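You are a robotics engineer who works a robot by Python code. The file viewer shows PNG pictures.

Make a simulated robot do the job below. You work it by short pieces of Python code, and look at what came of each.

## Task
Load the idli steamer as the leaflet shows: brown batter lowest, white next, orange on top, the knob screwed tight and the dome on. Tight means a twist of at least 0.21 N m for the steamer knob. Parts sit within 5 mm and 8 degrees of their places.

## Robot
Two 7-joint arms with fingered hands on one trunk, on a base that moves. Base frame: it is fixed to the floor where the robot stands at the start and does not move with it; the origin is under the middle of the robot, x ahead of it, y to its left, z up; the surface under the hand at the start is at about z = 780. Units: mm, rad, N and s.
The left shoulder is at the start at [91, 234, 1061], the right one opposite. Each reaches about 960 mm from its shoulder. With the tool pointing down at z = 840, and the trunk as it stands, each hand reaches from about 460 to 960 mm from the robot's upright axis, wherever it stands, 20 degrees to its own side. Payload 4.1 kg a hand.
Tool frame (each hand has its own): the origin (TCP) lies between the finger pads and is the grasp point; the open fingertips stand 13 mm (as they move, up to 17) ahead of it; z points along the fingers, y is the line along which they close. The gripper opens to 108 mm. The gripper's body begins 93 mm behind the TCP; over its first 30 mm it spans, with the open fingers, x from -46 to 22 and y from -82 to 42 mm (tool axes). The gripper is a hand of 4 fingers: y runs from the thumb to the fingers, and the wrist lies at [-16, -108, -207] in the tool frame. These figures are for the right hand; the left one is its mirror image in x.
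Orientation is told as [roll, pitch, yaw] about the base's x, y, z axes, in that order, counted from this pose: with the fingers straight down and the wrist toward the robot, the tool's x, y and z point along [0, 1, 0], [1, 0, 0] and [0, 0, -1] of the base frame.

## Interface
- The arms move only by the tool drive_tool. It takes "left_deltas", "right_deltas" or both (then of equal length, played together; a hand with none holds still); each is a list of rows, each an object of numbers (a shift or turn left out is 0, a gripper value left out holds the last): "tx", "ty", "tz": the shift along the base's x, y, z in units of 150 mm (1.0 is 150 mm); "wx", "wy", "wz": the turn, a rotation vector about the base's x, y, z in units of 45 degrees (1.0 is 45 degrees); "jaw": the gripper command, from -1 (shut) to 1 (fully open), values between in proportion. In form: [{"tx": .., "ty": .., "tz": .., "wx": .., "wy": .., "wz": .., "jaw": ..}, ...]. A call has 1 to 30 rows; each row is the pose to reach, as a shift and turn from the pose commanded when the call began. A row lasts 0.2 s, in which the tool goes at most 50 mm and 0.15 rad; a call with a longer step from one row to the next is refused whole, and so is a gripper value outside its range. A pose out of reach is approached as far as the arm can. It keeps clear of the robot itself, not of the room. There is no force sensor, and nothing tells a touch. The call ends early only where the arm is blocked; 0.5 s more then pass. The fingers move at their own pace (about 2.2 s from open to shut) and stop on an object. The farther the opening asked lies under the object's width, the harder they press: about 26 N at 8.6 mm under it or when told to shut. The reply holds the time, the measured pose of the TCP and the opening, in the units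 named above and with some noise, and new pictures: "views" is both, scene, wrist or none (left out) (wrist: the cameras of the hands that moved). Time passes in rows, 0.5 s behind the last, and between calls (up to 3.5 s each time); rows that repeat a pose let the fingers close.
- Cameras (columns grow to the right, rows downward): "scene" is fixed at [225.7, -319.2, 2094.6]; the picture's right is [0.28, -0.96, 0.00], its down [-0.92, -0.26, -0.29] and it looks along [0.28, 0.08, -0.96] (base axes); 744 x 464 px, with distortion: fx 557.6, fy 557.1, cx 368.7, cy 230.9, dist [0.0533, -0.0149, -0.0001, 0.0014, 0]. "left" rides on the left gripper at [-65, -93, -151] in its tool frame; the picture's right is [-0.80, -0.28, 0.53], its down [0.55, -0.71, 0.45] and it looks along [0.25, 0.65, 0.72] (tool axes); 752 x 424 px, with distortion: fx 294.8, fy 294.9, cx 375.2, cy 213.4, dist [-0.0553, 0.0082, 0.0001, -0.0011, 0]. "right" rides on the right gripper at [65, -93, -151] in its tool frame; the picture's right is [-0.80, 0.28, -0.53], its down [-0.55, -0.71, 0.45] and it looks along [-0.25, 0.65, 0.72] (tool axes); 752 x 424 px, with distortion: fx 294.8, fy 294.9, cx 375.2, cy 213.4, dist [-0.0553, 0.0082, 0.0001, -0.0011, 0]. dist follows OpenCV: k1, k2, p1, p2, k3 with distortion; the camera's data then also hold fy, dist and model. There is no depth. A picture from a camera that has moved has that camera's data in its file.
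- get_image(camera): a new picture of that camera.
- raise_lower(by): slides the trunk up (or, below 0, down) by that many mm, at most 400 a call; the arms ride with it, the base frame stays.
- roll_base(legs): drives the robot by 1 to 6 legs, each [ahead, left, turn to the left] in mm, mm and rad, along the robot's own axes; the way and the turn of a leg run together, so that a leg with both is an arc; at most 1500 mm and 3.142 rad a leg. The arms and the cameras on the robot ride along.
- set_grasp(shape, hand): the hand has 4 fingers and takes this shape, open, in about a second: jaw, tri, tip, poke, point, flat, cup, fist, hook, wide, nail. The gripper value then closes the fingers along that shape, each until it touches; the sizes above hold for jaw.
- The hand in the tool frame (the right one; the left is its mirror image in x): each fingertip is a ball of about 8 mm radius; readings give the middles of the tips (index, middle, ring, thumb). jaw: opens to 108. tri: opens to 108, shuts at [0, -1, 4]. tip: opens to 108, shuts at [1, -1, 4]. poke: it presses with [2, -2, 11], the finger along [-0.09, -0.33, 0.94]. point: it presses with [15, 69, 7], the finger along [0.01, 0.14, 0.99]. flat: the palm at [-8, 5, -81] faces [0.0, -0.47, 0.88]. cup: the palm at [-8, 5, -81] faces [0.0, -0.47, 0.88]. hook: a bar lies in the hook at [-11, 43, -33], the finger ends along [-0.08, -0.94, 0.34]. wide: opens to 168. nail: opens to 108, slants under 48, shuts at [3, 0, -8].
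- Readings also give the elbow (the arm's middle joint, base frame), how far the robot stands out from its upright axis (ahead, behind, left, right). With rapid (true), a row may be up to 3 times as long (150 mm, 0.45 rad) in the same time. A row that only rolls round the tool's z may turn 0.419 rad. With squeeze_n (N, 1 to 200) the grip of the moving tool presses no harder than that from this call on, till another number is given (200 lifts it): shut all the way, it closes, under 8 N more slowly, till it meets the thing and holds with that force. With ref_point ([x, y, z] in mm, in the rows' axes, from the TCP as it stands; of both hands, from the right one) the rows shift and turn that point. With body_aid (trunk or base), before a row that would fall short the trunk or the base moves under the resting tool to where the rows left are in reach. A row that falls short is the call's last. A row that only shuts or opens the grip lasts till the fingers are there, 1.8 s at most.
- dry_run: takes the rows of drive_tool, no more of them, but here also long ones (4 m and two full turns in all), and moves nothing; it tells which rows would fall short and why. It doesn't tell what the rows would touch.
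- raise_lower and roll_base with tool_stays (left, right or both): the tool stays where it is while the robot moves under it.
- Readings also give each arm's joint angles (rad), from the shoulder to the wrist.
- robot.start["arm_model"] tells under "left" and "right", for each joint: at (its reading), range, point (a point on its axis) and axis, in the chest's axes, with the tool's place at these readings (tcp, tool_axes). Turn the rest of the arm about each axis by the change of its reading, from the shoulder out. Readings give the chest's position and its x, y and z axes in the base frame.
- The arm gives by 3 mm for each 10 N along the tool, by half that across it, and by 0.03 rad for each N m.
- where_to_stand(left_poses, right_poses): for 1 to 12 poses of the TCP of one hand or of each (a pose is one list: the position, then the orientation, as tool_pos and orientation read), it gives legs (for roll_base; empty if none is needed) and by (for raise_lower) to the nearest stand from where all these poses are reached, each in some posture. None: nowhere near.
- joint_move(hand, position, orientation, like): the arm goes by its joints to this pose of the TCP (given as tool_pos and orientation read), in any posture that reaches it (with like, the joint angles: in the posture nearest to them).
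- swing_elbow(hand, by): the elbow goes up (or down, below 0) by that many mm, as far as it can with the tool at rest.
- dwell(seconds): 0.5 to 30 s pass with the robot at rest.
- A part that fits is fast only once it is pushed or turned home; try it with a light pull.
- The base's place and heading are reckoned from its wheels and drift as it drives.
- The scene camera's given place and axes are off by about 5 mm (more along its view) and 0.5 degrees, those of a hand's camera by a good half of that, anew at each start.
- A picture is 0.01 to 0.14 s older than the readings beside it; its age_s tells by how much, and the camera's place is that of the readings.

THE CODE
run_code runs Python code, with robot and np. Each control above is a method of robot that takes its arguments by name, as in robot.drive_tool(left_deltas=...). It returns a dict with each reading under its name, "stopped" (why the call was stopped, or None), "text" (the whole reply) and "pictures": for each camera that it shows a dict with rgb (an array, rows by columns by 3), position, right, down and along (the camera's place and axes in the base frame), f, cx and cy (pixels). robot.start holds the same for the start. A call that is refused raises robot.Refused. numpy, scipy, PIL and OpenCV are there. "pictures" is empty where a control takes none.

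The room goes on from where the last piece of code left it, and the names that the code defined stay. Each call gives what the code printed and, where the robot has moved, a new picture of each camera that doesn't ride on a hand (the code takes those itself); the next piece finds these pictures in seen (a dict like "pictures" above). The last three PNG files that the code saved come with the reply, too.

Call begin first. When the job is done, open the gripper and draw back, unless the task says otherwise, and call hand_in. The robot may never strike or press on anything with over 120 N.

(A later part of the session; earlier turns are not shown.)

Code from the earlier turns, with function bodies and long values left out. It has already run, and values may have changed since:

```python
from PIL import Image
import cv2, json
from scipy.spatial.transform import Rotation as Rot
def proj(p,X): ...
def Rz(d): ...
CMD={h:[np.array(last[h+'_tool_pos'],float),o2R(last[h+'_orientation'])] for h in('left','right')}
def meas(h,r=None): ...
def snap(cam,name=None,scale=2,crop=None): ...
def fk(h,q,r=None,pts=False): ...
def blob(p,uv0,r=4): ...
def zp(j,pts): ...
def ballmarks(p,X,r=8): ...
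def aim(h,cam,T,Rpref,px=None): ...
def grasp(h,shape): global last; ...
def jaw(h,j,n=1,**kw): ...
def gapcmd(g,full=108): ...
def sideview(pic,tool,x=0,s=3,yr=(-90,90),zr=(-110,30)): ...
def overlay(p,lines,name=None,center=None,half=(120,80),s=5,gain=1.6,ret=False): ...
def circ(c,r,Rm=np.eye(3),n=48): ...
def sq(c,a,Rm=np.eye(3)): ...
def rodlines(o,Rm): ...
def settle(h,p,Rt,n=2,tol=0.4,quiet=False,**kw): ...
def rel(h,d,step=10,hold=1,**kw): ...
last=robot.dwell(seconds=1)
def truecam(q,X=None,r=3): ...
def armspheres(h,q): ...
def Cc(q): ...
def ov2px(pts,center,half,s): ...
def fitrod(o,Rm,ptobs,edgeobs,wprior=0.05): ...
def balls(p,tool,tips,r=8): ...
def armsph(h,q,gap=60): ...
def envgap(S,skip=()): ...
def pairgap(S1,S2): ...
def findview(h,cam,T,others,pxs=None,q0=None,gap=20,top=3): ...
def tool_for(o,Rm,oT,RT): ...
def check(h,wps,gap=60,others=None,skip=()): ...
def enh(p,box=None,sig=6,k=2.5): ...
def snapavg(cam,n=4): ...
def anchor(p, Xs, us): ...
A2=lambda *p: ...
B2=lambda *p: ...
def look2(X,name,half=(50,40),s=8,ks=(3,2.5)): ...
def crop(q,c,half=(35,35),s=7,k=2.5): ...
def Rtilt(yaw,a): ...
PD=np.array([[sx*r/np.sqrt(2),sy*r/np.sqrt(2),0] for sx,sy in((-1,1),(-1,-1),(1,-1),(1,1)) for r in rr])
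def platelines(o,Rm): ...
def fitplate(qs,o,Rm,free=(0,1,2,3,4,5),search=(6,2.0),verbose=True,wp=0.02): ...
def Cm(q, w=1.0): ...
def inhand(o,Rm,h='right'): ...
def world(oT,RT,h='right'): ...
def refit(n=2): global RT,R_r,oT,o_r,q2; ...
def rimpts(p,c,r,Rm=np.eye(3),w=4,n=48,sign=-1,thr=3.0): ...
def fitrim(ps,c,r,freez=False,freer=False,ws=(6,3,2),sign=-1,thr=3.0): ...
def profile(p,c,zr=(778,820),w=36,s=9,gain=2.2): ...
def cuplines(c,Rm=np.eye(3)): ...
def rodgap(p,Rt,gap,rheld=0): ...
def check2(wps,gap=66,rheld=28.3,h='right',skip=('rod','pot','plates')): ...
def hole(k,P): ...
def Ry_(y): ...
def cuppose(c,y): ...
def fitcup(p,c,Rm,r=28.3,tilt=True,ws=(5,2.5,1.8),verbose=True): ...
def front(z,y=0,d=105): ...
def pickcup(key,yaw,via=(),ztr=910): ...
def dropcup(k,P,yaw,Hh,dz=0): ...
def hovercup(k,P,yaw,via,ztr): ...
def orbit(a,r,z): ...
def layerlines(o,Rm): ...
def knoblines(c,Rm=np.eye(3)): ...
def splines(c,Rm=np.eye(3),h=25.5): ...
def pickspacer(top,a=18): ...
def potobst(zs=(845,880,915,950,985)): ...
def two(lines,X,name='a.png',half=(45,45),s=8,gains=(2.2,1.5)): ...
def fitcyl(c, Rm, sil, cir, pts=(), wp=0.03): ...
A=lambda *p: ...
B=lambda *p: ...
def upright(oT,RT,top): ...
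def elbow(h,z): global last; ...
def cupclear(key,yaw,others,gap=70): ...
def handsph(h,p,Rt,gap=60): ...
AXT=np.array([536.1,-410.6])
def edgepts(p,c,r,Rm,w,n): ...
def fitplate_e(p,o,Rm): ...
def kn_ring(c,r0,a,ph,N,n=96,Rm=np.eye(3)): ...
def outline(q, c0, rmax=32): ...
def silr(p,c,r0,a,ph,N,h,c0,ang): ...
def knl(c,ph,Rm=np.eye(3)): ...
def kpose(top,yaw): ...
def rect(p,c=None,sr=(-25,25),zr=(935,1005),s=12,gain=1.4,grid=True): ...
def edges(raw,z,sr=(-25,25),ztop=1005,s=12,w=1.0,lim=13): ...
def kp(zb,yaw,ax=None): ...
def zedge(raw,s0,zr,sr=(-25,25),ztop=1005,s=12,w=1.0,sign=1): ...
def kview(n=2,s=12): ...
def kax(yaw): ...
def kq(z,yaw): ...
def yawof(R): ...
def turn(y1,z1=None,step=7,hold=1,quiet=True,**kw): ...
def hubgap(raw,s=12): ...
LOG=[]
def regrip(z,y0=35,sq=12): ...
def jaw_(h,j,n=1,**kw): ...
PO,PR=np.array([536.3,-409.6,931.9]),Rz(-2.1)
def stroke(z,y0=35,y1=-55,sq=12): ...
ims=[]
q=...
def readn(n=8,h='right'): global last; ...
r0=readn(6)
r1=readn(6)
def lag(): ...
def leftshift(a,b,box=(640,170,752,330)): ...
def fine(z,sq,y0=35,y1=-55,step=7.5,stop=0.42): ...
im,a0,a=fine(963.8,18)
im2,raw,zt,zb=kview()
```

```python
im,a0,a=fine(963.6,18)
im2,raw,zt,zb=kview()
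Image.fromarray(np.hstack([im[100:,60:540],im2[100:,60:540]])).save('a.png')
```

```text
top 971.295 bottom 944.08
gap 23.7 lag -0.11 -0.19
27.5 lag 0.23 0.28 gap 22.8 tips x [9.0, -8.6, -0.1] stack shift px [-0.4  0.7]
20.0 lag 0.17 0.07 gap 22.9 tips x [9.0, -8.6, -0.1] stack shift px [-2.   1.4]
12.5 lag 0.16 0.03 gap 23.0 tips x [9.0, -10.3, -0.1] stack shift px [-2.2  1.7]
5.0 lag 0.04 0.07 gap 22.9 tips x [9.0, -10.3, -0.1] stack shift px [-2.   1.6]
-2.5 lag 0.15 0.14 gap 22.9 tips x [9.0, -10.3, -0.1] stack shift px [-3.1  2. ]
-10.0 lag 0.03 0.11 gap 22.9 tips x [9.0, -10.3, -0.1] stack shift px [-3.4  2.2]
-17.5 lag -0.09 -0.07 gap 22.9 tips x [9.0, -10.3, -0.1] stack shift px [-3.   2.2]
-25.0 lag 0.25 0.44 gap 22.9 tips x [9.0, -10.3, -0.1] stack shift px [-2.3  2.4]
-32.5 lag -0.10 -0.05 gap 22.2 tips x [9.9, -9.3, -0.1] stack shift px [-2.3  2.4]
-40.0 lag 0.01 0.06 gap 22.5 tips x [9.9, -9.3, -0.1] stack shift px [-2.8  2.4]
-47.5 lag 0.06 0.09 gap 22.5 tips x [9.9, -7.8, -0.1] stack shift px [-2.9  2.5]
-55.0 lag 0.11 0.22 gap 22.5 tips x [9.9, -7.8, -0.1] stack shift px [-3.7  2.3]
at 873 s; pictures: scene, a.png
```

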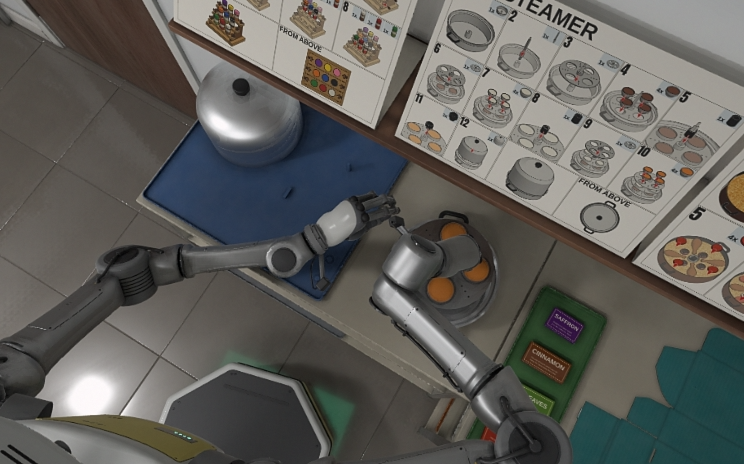

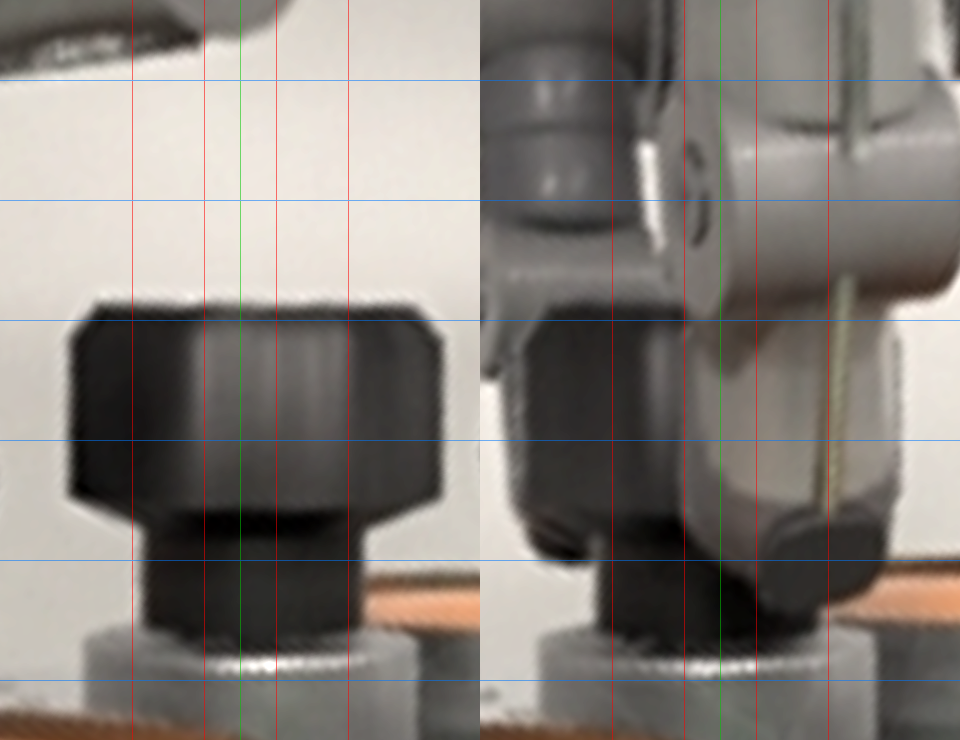

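```python
def kcrop(q,s=4,g=3.0): 
    im=cv2.resize(q['rgb'][230:310,325:405],None,fx=s,fy=s,interpolation=cv2.INTER_CUBIC); return np.clip(im*g,0,255).astype('u1')
def fine(z,sq,y0=35,y1=-55,step=7.5,stop=0.42):
    im,raw,zt,zb=regrip(z,y0); print('top',zt,'bottom',zb)
    jaw_('right',-1,2,squeeze_n=sq); a0=snapavg('left',2); print('gap',last['right_finger_gap'],'lag %.2f %.2f'%lag()); K=[snap('right')]
    for y in np.arange(y0-step,y1-0.1,-step):
        turn(y,z,step=step,hold=1); a=snap('left'); K.append(snap('right')); s=leftshift(a0,a,(640,200,752,300)); l=lag()
        print('%.1f lag %.2f %.2f'%(y,*l),'gap',last['right_finger_gap'],'tips x',[t[0] for t in np.array(last['right_fingertips'])[[0,1,3]].tolist()],'stack shift px',s.round(1))
        if min(l)>stop or np.linalg.norm(s)>6: print('STOP'); break
    return im,a0,a,K
def sheet(K,name,cols=5):
    c=[kcrop(q,3.5) for q in K]; c+=[c[0]*0]*(-len(c)%cols); Image.fromarray(np.vstack([np.hstack(c[i:i+cols]) for i in range(0,len(c),cols)])).save(name)
im,a0,a,K=fine(963.4,18)
im2,raw,zt,zb=kview()
Image.fromarray(np.hstack([im[100:,60:540],im2[100:,60:540]])).save('a.png'); sheet(K,'b.png')
o,Rm=fitplate([Cm(K[-1],0.6)],PO,PR,search=(8,4,2),wp=0.1)
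```

```text
top 971.54 bottom 944.25
gap 24.8 lag -0.11 -0.12
27.5 lag 0.29 0.23 gap 22.4 tips x [8.7, -10.2, 0.0] stack shift px [-0.6  0.1]
20.0 lag -0.00 0.05 gap 22.3 tips x [10.4, -10.2, -1.4] stack shift px [-2.   0.9]
12.5 lag 0.16 0.19 gap 22.4 tips x [10.4, -10.2, -0.8] stack shift px [-1.9  0.8]
5.0 lag 0.10 0.16 gap 22.3 tips x [10.4, -8.9, -1.3] stack shift px [-1.3  2.2]
-2.5 lag 0.15 0.05 gap 21.6 tips x [10.4, -9.8, -1.3] stack shift px [-2.7  1.5]
-10.0 lag 0.32 0.25 gap 21.5 tips x [10.4, -9.8, -1.3] stack shift px [-1.7  1.4]
-17.5 lag 0.14 -0.01 gap 21.6 tips x [10.4, -9.8, -1.3] stack shift px [-1.8  2.5]
-25.0 lag 0.19 0.21 gap 21.6 tips x [10.4, -9.8, -1.3] stack shift px [-1.9  2.6]
-32.5 lag 0.30 0.15 gap 21.8 tips x [10.4, -8.7, -1.4] stack shift px [-1.8  2.9]
-40.0 lag 0.12 0.15 gap 21.7 tips x [10.4, -8.7, -1.4] stack shift px [-1.3  3.1]
-47.5 lag 0.23 0.12 gap 21.7 tips x [10.4, -8.7, -1.4] stack shift px [-2.1  2.9]
-55.0 lag 0.17 0.11 gap 21.7 tips x [10.4, -8.7, -1.4] stack shift px [-1.6  3. ]
plate [ 534.527 -408.14   932.047] [-1.604  1.504 -1.587] n 8 rms 0.29
at 890 s; pictures: scene, a.png, b.png
```

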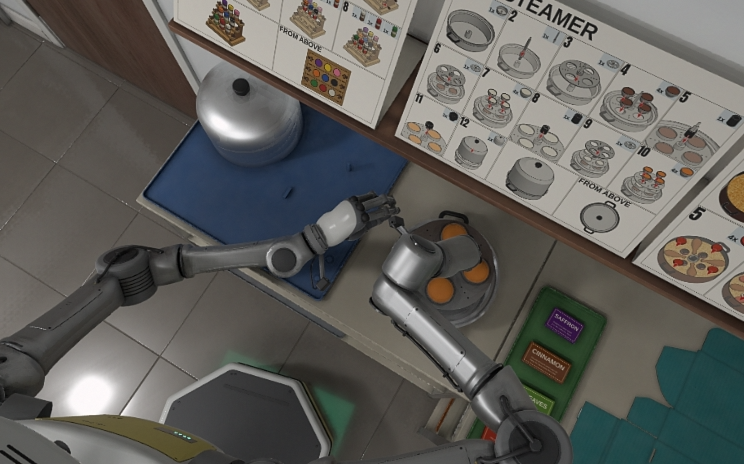

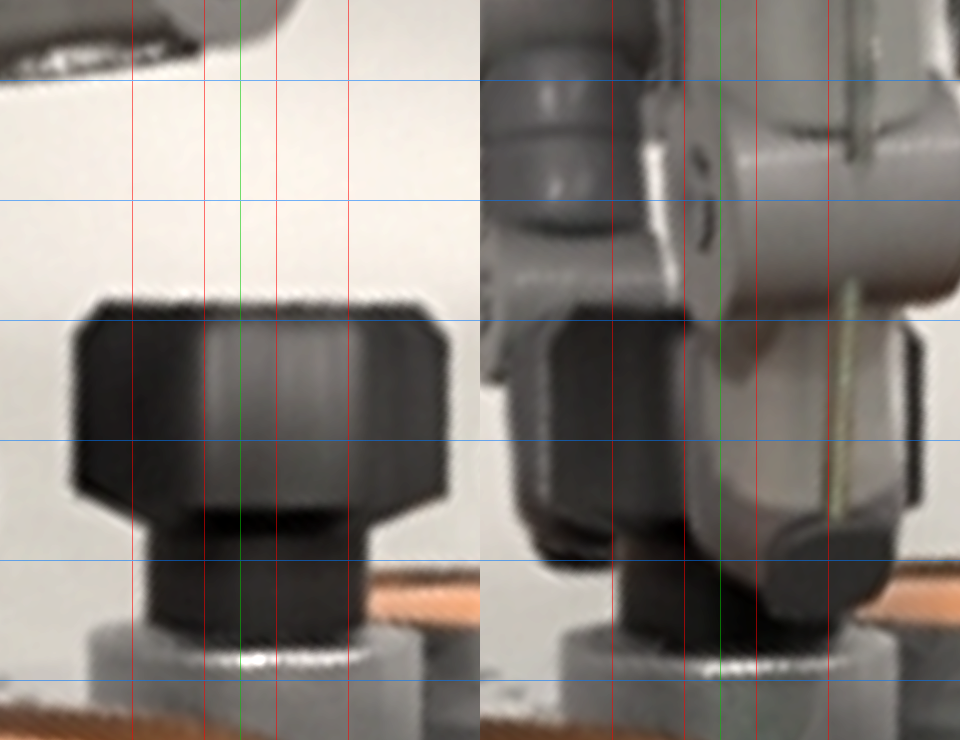

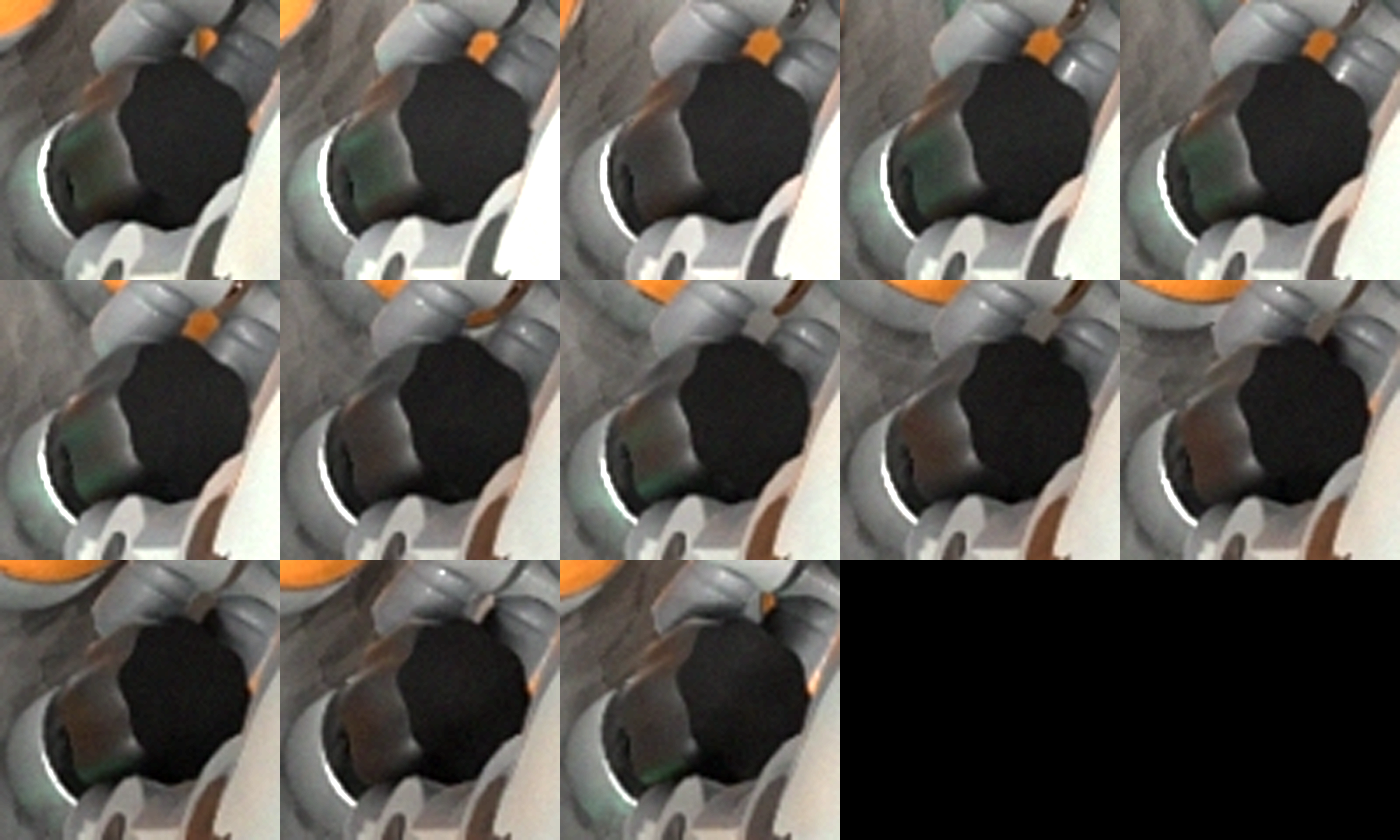

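```python
def kax(yaw): return AXT+np.array([np.interp(yaw,[-55,0,45],[1.3,1.3,1.4]),np.interp(yaw,[-55,0,45],[-0.2,-0.4,-0.8])])
im,a0,a,K=fine(963.3,20)
im2,raw,zt,zb=kview()
Image.fromarray(np.hstack([im[100:,60:540],im2[100:,60:540]])).save('a.png'); sheet(K,'b.png')
o,Rm=fitplate([Cm(K[-1],0.6)],PO,PR,search=(8,4,2),wp=0.1)
```

```text
top 970.96 bottom 942.5
gap 25.9 lag 0.12 0.15
27.5 lag 0.23 0.14 gap 22.7 tips x [9.1, -9.9, -0.9] stack shift px [-1.  1.]
20.0 lag 0.23 0.18 gap 22.0 tips x [9.1, -9.9, -0.9] stack shift px [-1.   2.2]
12.5 lag 0.05 -0.13 gap 22.0 tips x [9.1, -9.9, -0.9] stack shift px [-0.6  2.7]
5.0 lag 0.16 0.09 gap 22.0 tips x [9.1, -9.9, -0.9] stack shift px [-1.8  2.3]
-2.5 lag -0.14 -0.08 gap 22.0 tips x [9.1, -9.9, -0.9] stack shift px [-2.6  2.2]
-10.0 lag 0.09 0.00 gap 22.0 tips x [9.1, -9.9, -0.9] stack shift px [-2.6  2.6]
-17.5 lag -0.20 -0.08 gap 22.0 tips x [9.1, -9.9, -0.9] stack shift px [-2.8  2.5]
-25.0 lag 0.25 0.23 gap 22.0 tips x [9.1, -9.9, -0.9] stack shift px [-3.2  2.9]
-32.5 lag 0.07 0.02 gap 22.7 tips x [10.4, -9.9, -0.9] stack shift px [-3.5  2. ]
-40.0 lag -0.05 -0.03 gap 22.4 tips x [10.4, -9.9, -0.9] stack shift px [-4.6  1.9]
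-47.5 lag 0.23 0.27 gap 22.3 tips x [10.4, -8.8, -0.9] stack shift px [-4.6  2. ]
-55.0 lag 0.11 0.01 gap 22.3 tips x [10.4, -8.8, -0.9] stack shift px [-5.3  1.6]
plate [ 536.201 -409.335  931.81 ] [-0.416 -0.41  -1.52 ] n 3 rms 0.26
at 906 s; pictures: scene, a.png, b.png
```

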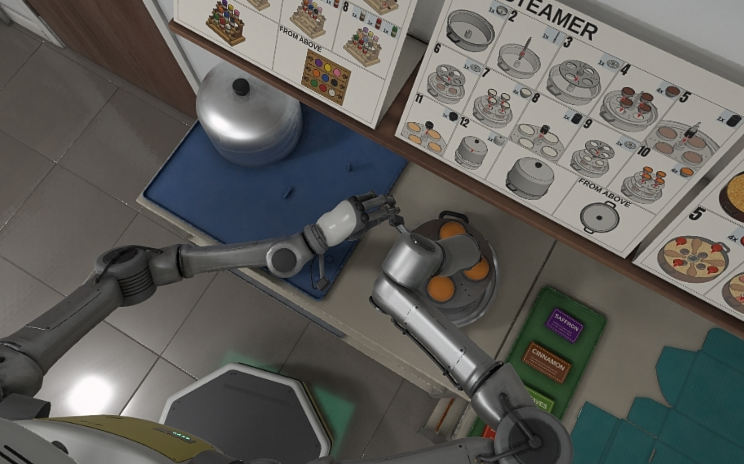

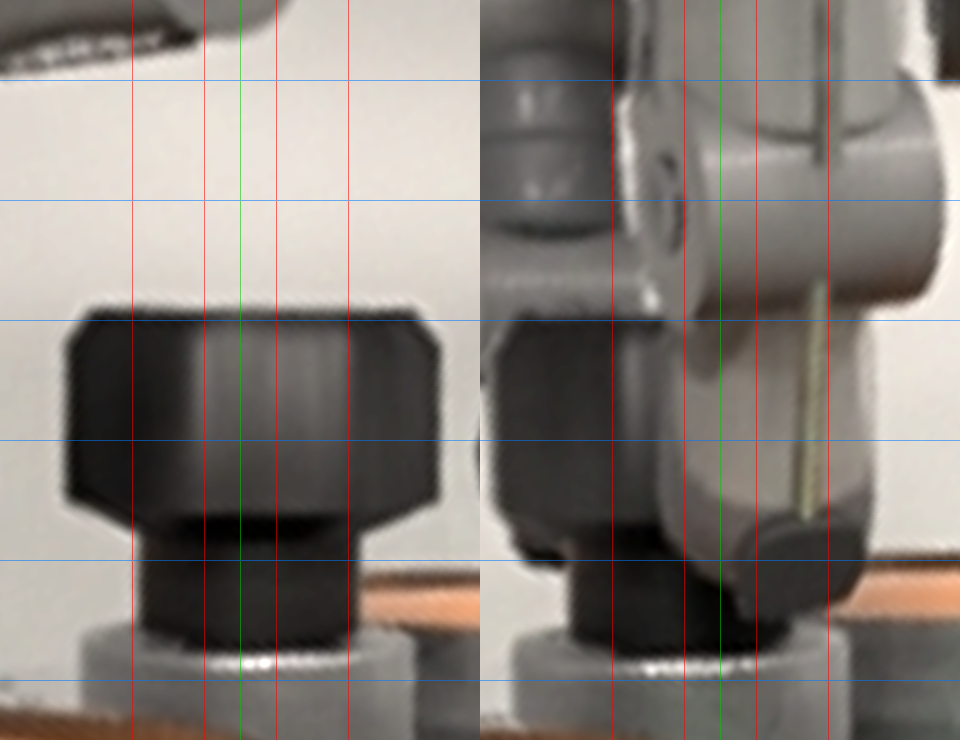

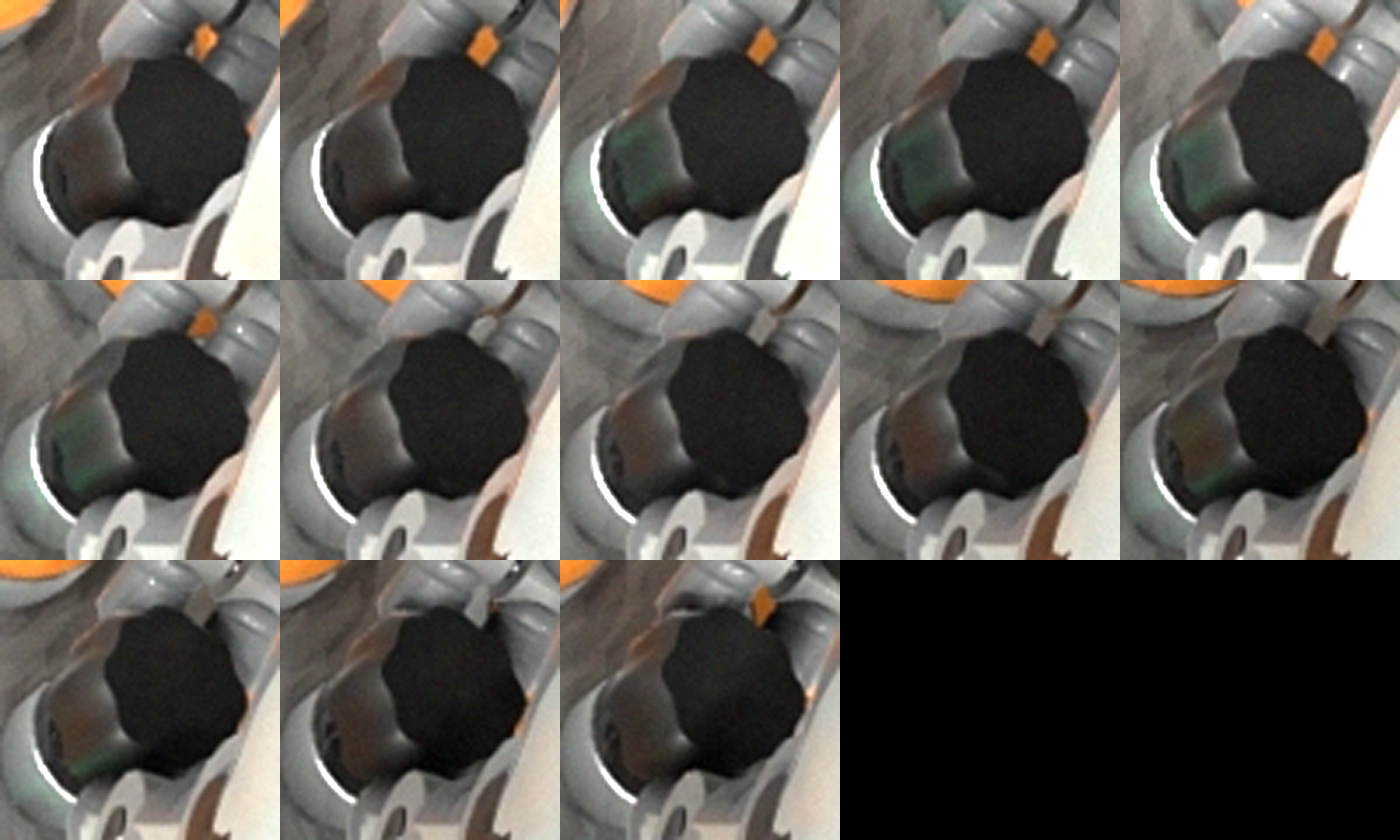

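```python
def kax(yaw): return AXT+np.array([np.interp(yaw,[-55,0,45],[0.6,0.9,1.1]),np.interp(yaw,[-55,0,45],[-0.2,-0.4,-0.8])])
im,a0,a,K=fine(963.1,20)
im2,raw,zt,zb=kview()
Image.fromarray(np.hstack([im[100:,60:540],im2[100:,60:540]])).save('a.png'); sheet(K,'b.png')
o,Rm=fitplate([Cm(K[-1],0.6)],PO,PR,search=(8,4,2),wp=0.1)
```

```text
top 970.42 bottom 942.75
gap 25.4 lag -0.11 -0.01
27.5 lag 0.40 0.27 gap 22.3 tips x [9.7, -10.1, -0.8] stack shift px [1.  0.3]
20.0 lag 0.05 0.05 gap 22.3 tips x [9.7, -10.1, -0.8] stack shift px [-0.8  0.9]
12.5 lag -0.07 -0.14 gap 22.3 tips x [9.7, -10.1, -0.8] stack shift px [-0.7  2.4]
5.0 lag 0.27 0.14 gap 21.7 tips x [9.7, -9.1, -0.8] stack shift px [-0.8  3. ]
-2.5 lag -0.02 -0.01 gap 21.7 tips x [9.7, -9.1, -0.8] stack shift px [-1.1  2.9]
-10.0 lag -0.14 -0.09 gap 21.6 tips x [9.7, -9.1, -0.8] stack shift px [-2.1  2.6]
-17.5 lag 0.02 0.07 gap 21.6 tips x [9.7, -9.1, -0.8] stack shift px [-1.8  3. ]
-25.0 lag -0.04 -0.11 gap 21.6 tips x [9.7, -9.1, -0.8] stack shift px [-2.1  3.2]
-32.5 lag 0.30 0.20 gap 21.6 tips x [9.7, -9.1, -0.8] stack shift px [-2.7  3.2]
-40.0 lag 0.12 0.30 gap 22.1 tips x [9.7, -9.7, -0.8] stack shift px [-3.7  3.3]
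-47.5 lag 0.17 0.11 gap 22.0 tips x [9.7, -10.2, -0.8] stack shift px [-3.7  3.4]
-55.0 lag 0.11 0.14 gap 22.0 tips x [9.7, -8.6, -0.8] stack shift px [-3.6  3.1]
plate [ 536.628 -407.281  931.868] [-1.705  0.775  0.476] n 7 rms 0.14
at 923 s; pictures: scene, a.png, b.png
```

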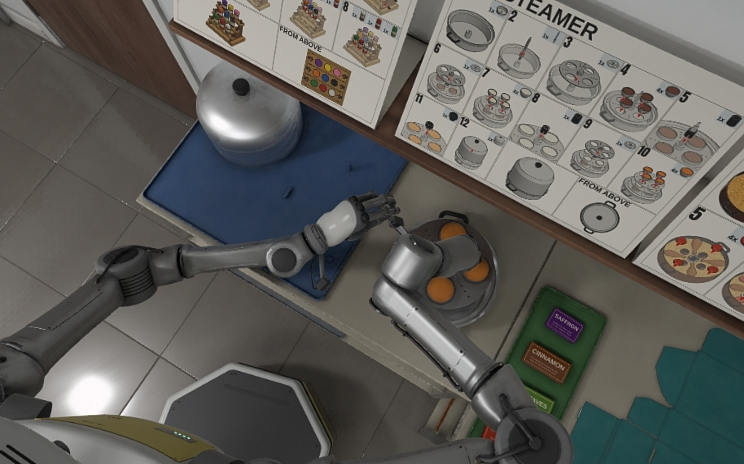

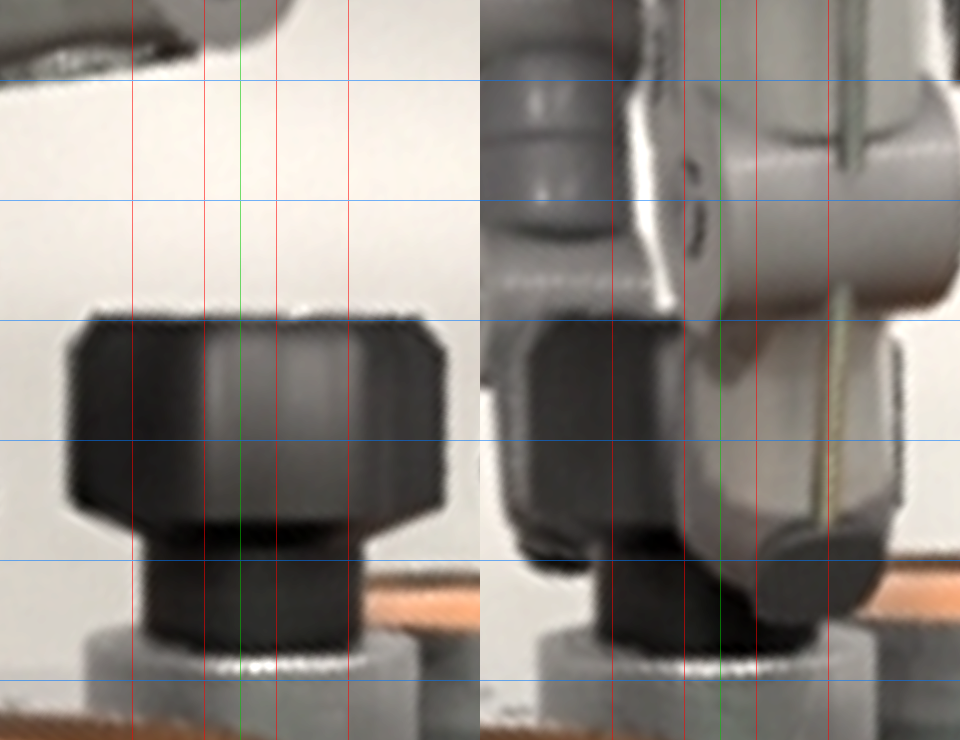

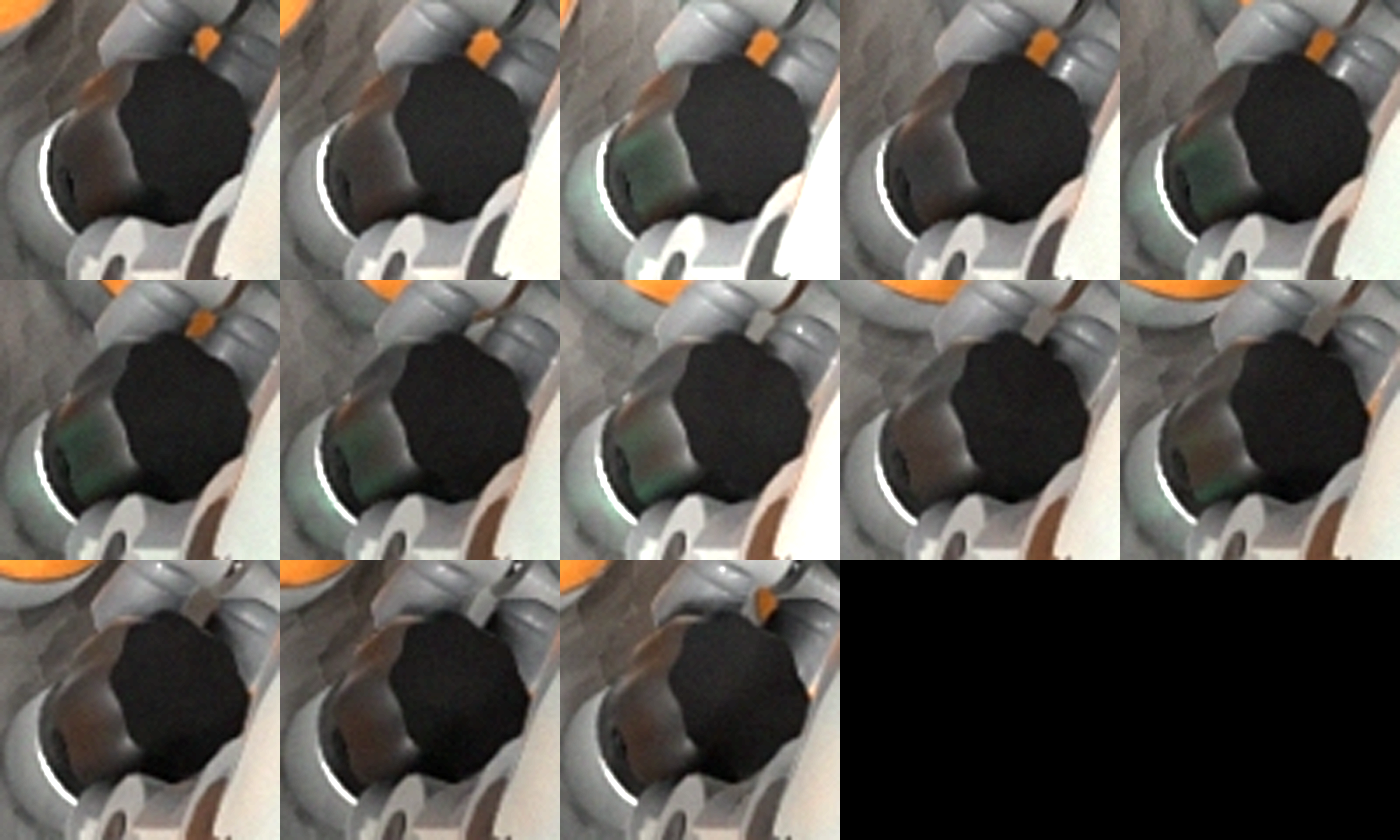

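```python
im,a0,a,K=fine(962.9,20)
im2,raw,zt,zb=kview()
Image.fromarray(np.hstack([im[100:,60:540],im2[100:,60:540]])).save('a.png'); sheet(K,'b.png')
o,Rm=fitplate([Cm(K[-1],0.6)],PO,Rz(-1),search=(8,4,2),wp=0.1)
```

```text
top 970.42 bottom 942.75
gap 23.6 lag 0.01 0.10
27.5 lag -0.11 0.05 gap 20.8 tips x [8.7, -9.8, -1.2] stack shift px [-0.3  1.1]
20.0 lag -0.12 -0.13 gap 18.8 tips x [10.9, -9.8, -1.2] stack shift px [0.5 2.5]
12.5 lag 0.16 0.17 gap 19.3 tips x [9.9, -9.8, -1.2] stack shift px [-0.1  2.6]
5.0 lag -0.02 0.19 gap 19.3 tips x [9.9, -9.8, -1.2] stack shift px [-0.2  3.4]
-2.5 lag 0.09 0.20 gap 19.8 tips x [9.9, -10.8, -1.5] stack shift px [0.6 3.3]
-10.0 lag -0.14 -0.07 gap 19.8 tips x [9.9, -10.7, -1.5] stack shift px [1.3 3.5]
-17.5 lag -0.09 -0.05 gap 19.5 tips x [11.1, -9.7, -1.5] stack shift px [1.9 3.8]
-25.0 lag 0.19 0.31 gap 19.5 tips x [11.1, -9.7, -1.5] stack shift px [-0.9  2.1]
-32.5 lag 0.07 -0.04 gap 19.6 tips x [11.1, -9.7, -1.5] stack shift px [-1.6  1.5]
-40.0 lag -0.05 -0.03 gap 19.6 tips x [11.1, -9.1, -1.5] stack shift px [-0.8  2.2]
-47.5 lag 0.12 0.16 gap 19.6 tips x [11.1, -9.1, -1.5] stack shift px [-2.5  1.6]
-55.0 lag 0.28 0.32 gap 19.4 tips x [11.1, -9.1, -1.5] stack shift px [-3.3  4.7]
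plate [ 536.47  -406.368  931.246] [-1.603  0.291  1.024] n 8 rms 0.34
at 940 s; pictures: scene, a.png, b.png
```

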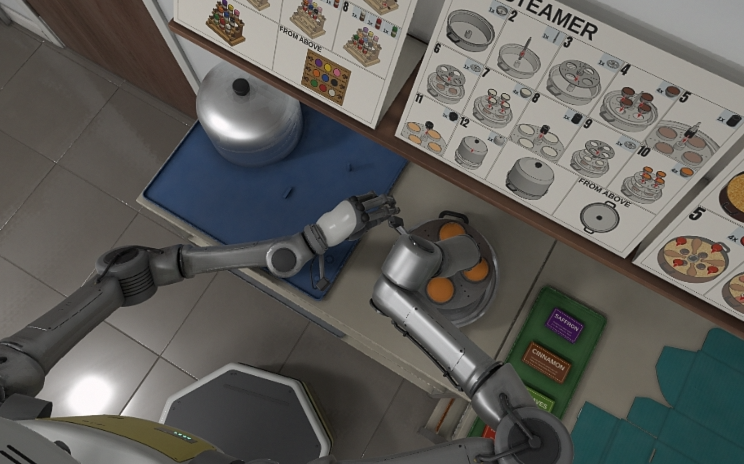

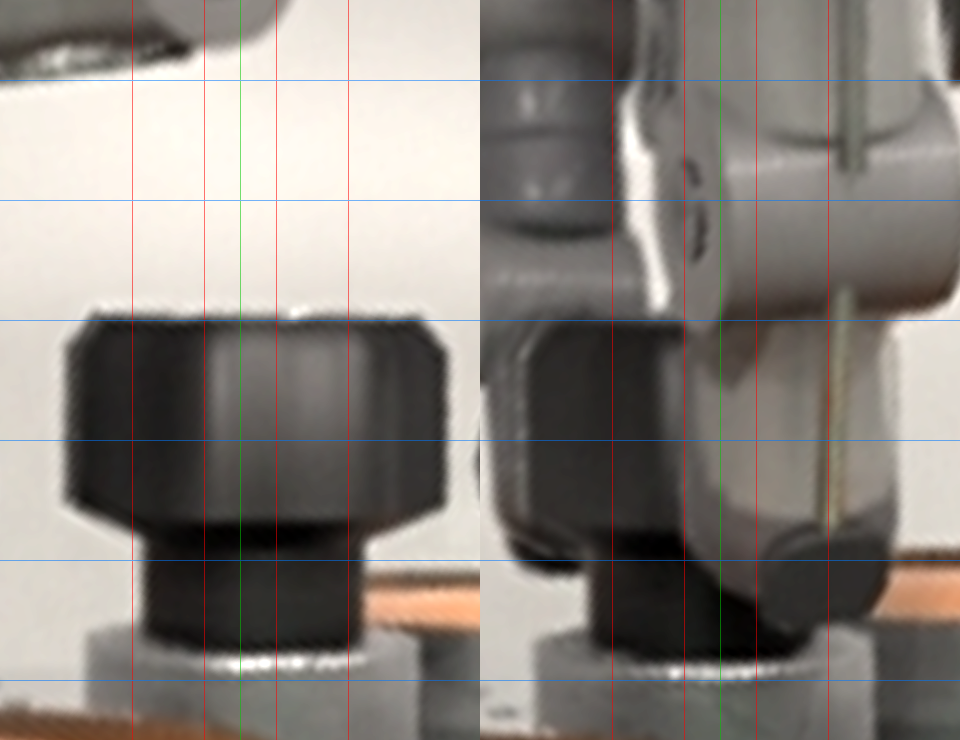

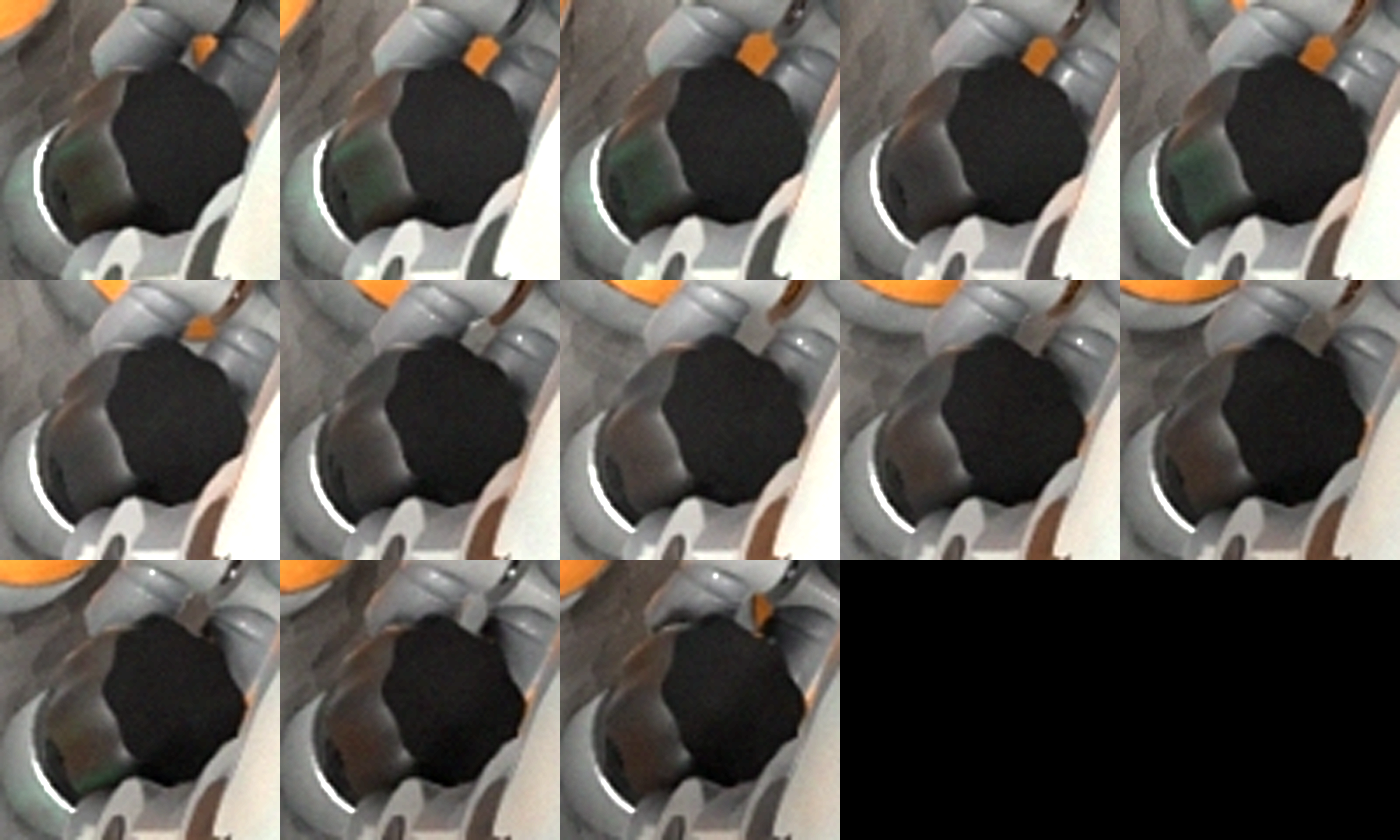

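```python
im,a0,a,K=fine(963.2,18)
im2,raw,zt,zb=kview()
Image.fromarray(np.hstack([im[100:,60:540],im2[100:,60:540]])).save('a.png'); sheet(K,'b.png')
o,Rm=fitplate([Cm(K[-1],0.6)],PO,Rz(0),search=(8,4,2),wp=0.1)
```

```text
top 970.25 bottom 942.75
gap 25.4 lag -0.05 -0.14
27.5 lag 0.29 0.33 gap 24.9 tips x [9.3, -10.0, -1.1] stack shift px [-0.5  0.5]
20.0 lag 0.34 0.29 gap 23.9 tips x [9.3, -10.0, -1.1] stack shift px [0.  1.3]
12.5 lag 0.16 0.27 gap 23.6 tips x [9.3, -10.0, -1.1] stack shift px [-0.8  2.2]
5.0 lag 0.10 0.06 gap 24.2 tips x [9.3, -10.0, -1.3] stack shift px [-0.6  2.3]
-2.5 lag -0.08 -0.04 gap 24.1 tips x [9.3, -10.0, -1.3] stack shift px [-1.5  3.1]
-10.0 lag 0.15 0.08 gap 23.7 tips x [9.3, -8.5, -0.2] stack shift px [-0.6  3.4]
-17.5 lag -0.09 -0.01 gap 23.8 tips x [9.3, -8.5, -0.2] stack shift px [0.  3.9]
-25.0 lag -0.04 -0.03 gap 23.0 tips x [9.3, -8.5, -0.2] stack shift px [-0.6  4.5]
-32.5 lag -0.04 0.08 gap 23.2 tips x [9.3, -8.5, -0.2] stack shift px [-1.3  4.6]
-40.0 lag 0.06 0.08 gap 23.3 tips x [9.3, -8.5, -0.2] stack shift px [-1.1  5.2]
-47.5 lag 0.12 0.11 gap 23.0 tips x [9.3, -10.1, -0.2] stack shift px [-1.8  5. ]
-55.0 lag 0.11 0.14 gap 23.0 tips x [11.1, -10.1, -0.2] stack shift px [-1.6  5.6]
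Traceback (most recent call last):
  File "code162", line 4, in <module>
    o,Rm=fitplate([Cm(K[-1],0.6)],PO,Rz(0),search=(8,4,2),wp=0.1)
         ~~~~~~~~^^^^^^^^^^^^^^^^^^^^^^^^^^^^^^^^^^^^^^^^^^^^^^^^
  File "code60", line 25, in fitplate
    s=least_squares(f,np.zeros(len(free)),loss='cauchy',f_scale=0.7); o,Rm=pose(s.x)
  File "code60", line 24, in f
    oo,RR=pose(y); return np.r_[np.concatenate([proj(c,oo+RR@PD[k])-b for c,k,b in obs]),y*wp]
                                ~~~~~~~~~~~~~~^^^^^^^^^^^^^^^^^^^^^^^^^^^^^^^^^^^^^^^^^^
ValueError: need at least one array to concatenate
at 957 s; pictures: scene, a.png, b.png
```

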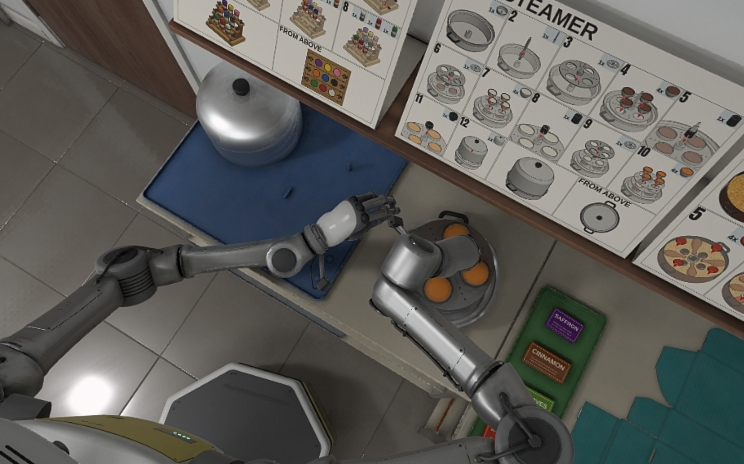

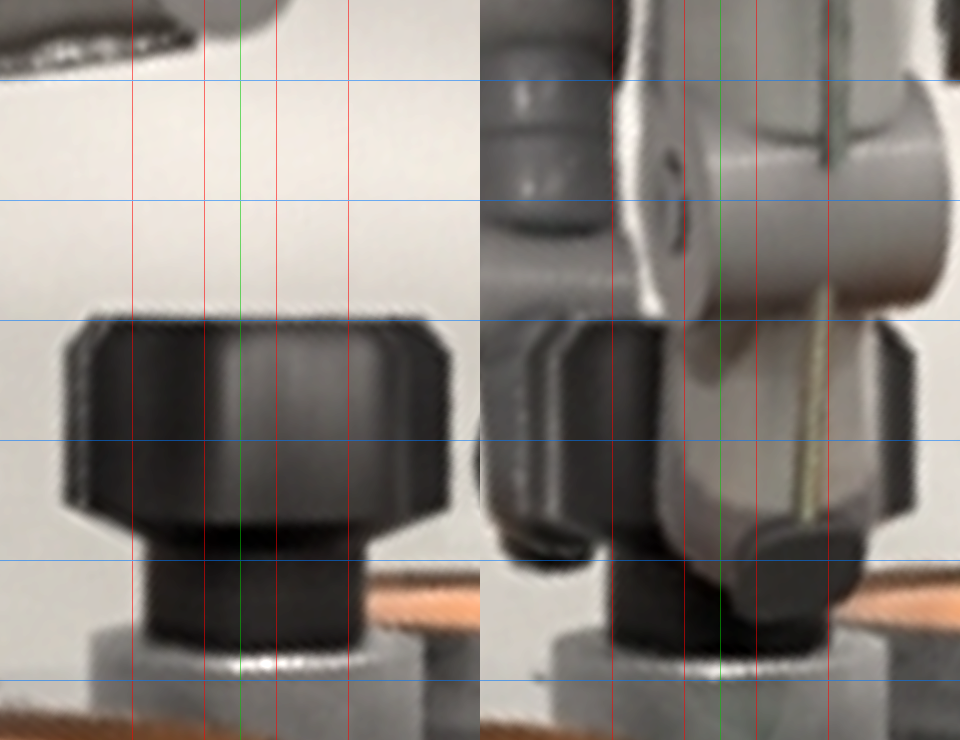

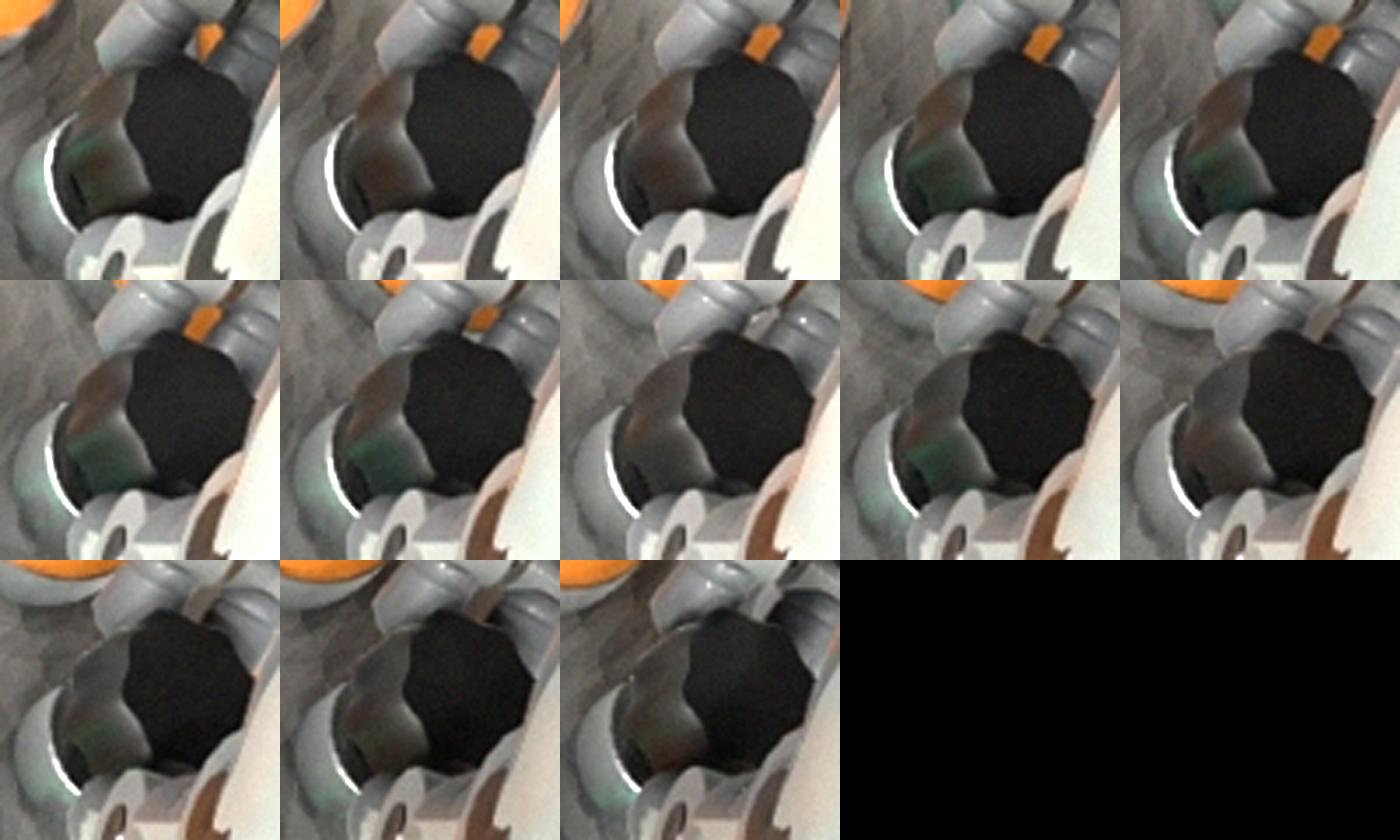

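```python
def plateyaw(q,w=0.6,rng=(-25,12)):
    p=Cm(q,w); best=None
    for y in np.arange(rng[0],rng[1],1.5):
        n=0;e=0
        for X in PD@Rz(y).T+PO:
            u=proj(p,X)
            if not(8<u[0]<744 and 8<u[1]<416): continue
            b=blob(p,u,4)
            if b is not None and np.linalg.norm(b-u)<3.5: n+=1; e+=np.linalg.norm(b-u)
        if best is None or n-e/10>best[0]: best=(n-e/10,y)
    return fitplate([p],PO,Rz(best[1]),search=(5,3,2),wp=0.1)
q=snapavg('right',3); o,Rm=plateyaw(q)
Image.fromarray(np.clip(q['rgb']*1.5,0,255).astype('u1')).save('b.png')
a=snapavg('left',2); Image.fromarray(np.vstack([a0['rgb'],a['rgb']])).save('a.png')
```

```text
plate [ 535.72  -409.695  931.6  ] [-1.124  0.75  -6.291] n 6 rms 0.31
at 957 s; pictures: b.png, a.png
```

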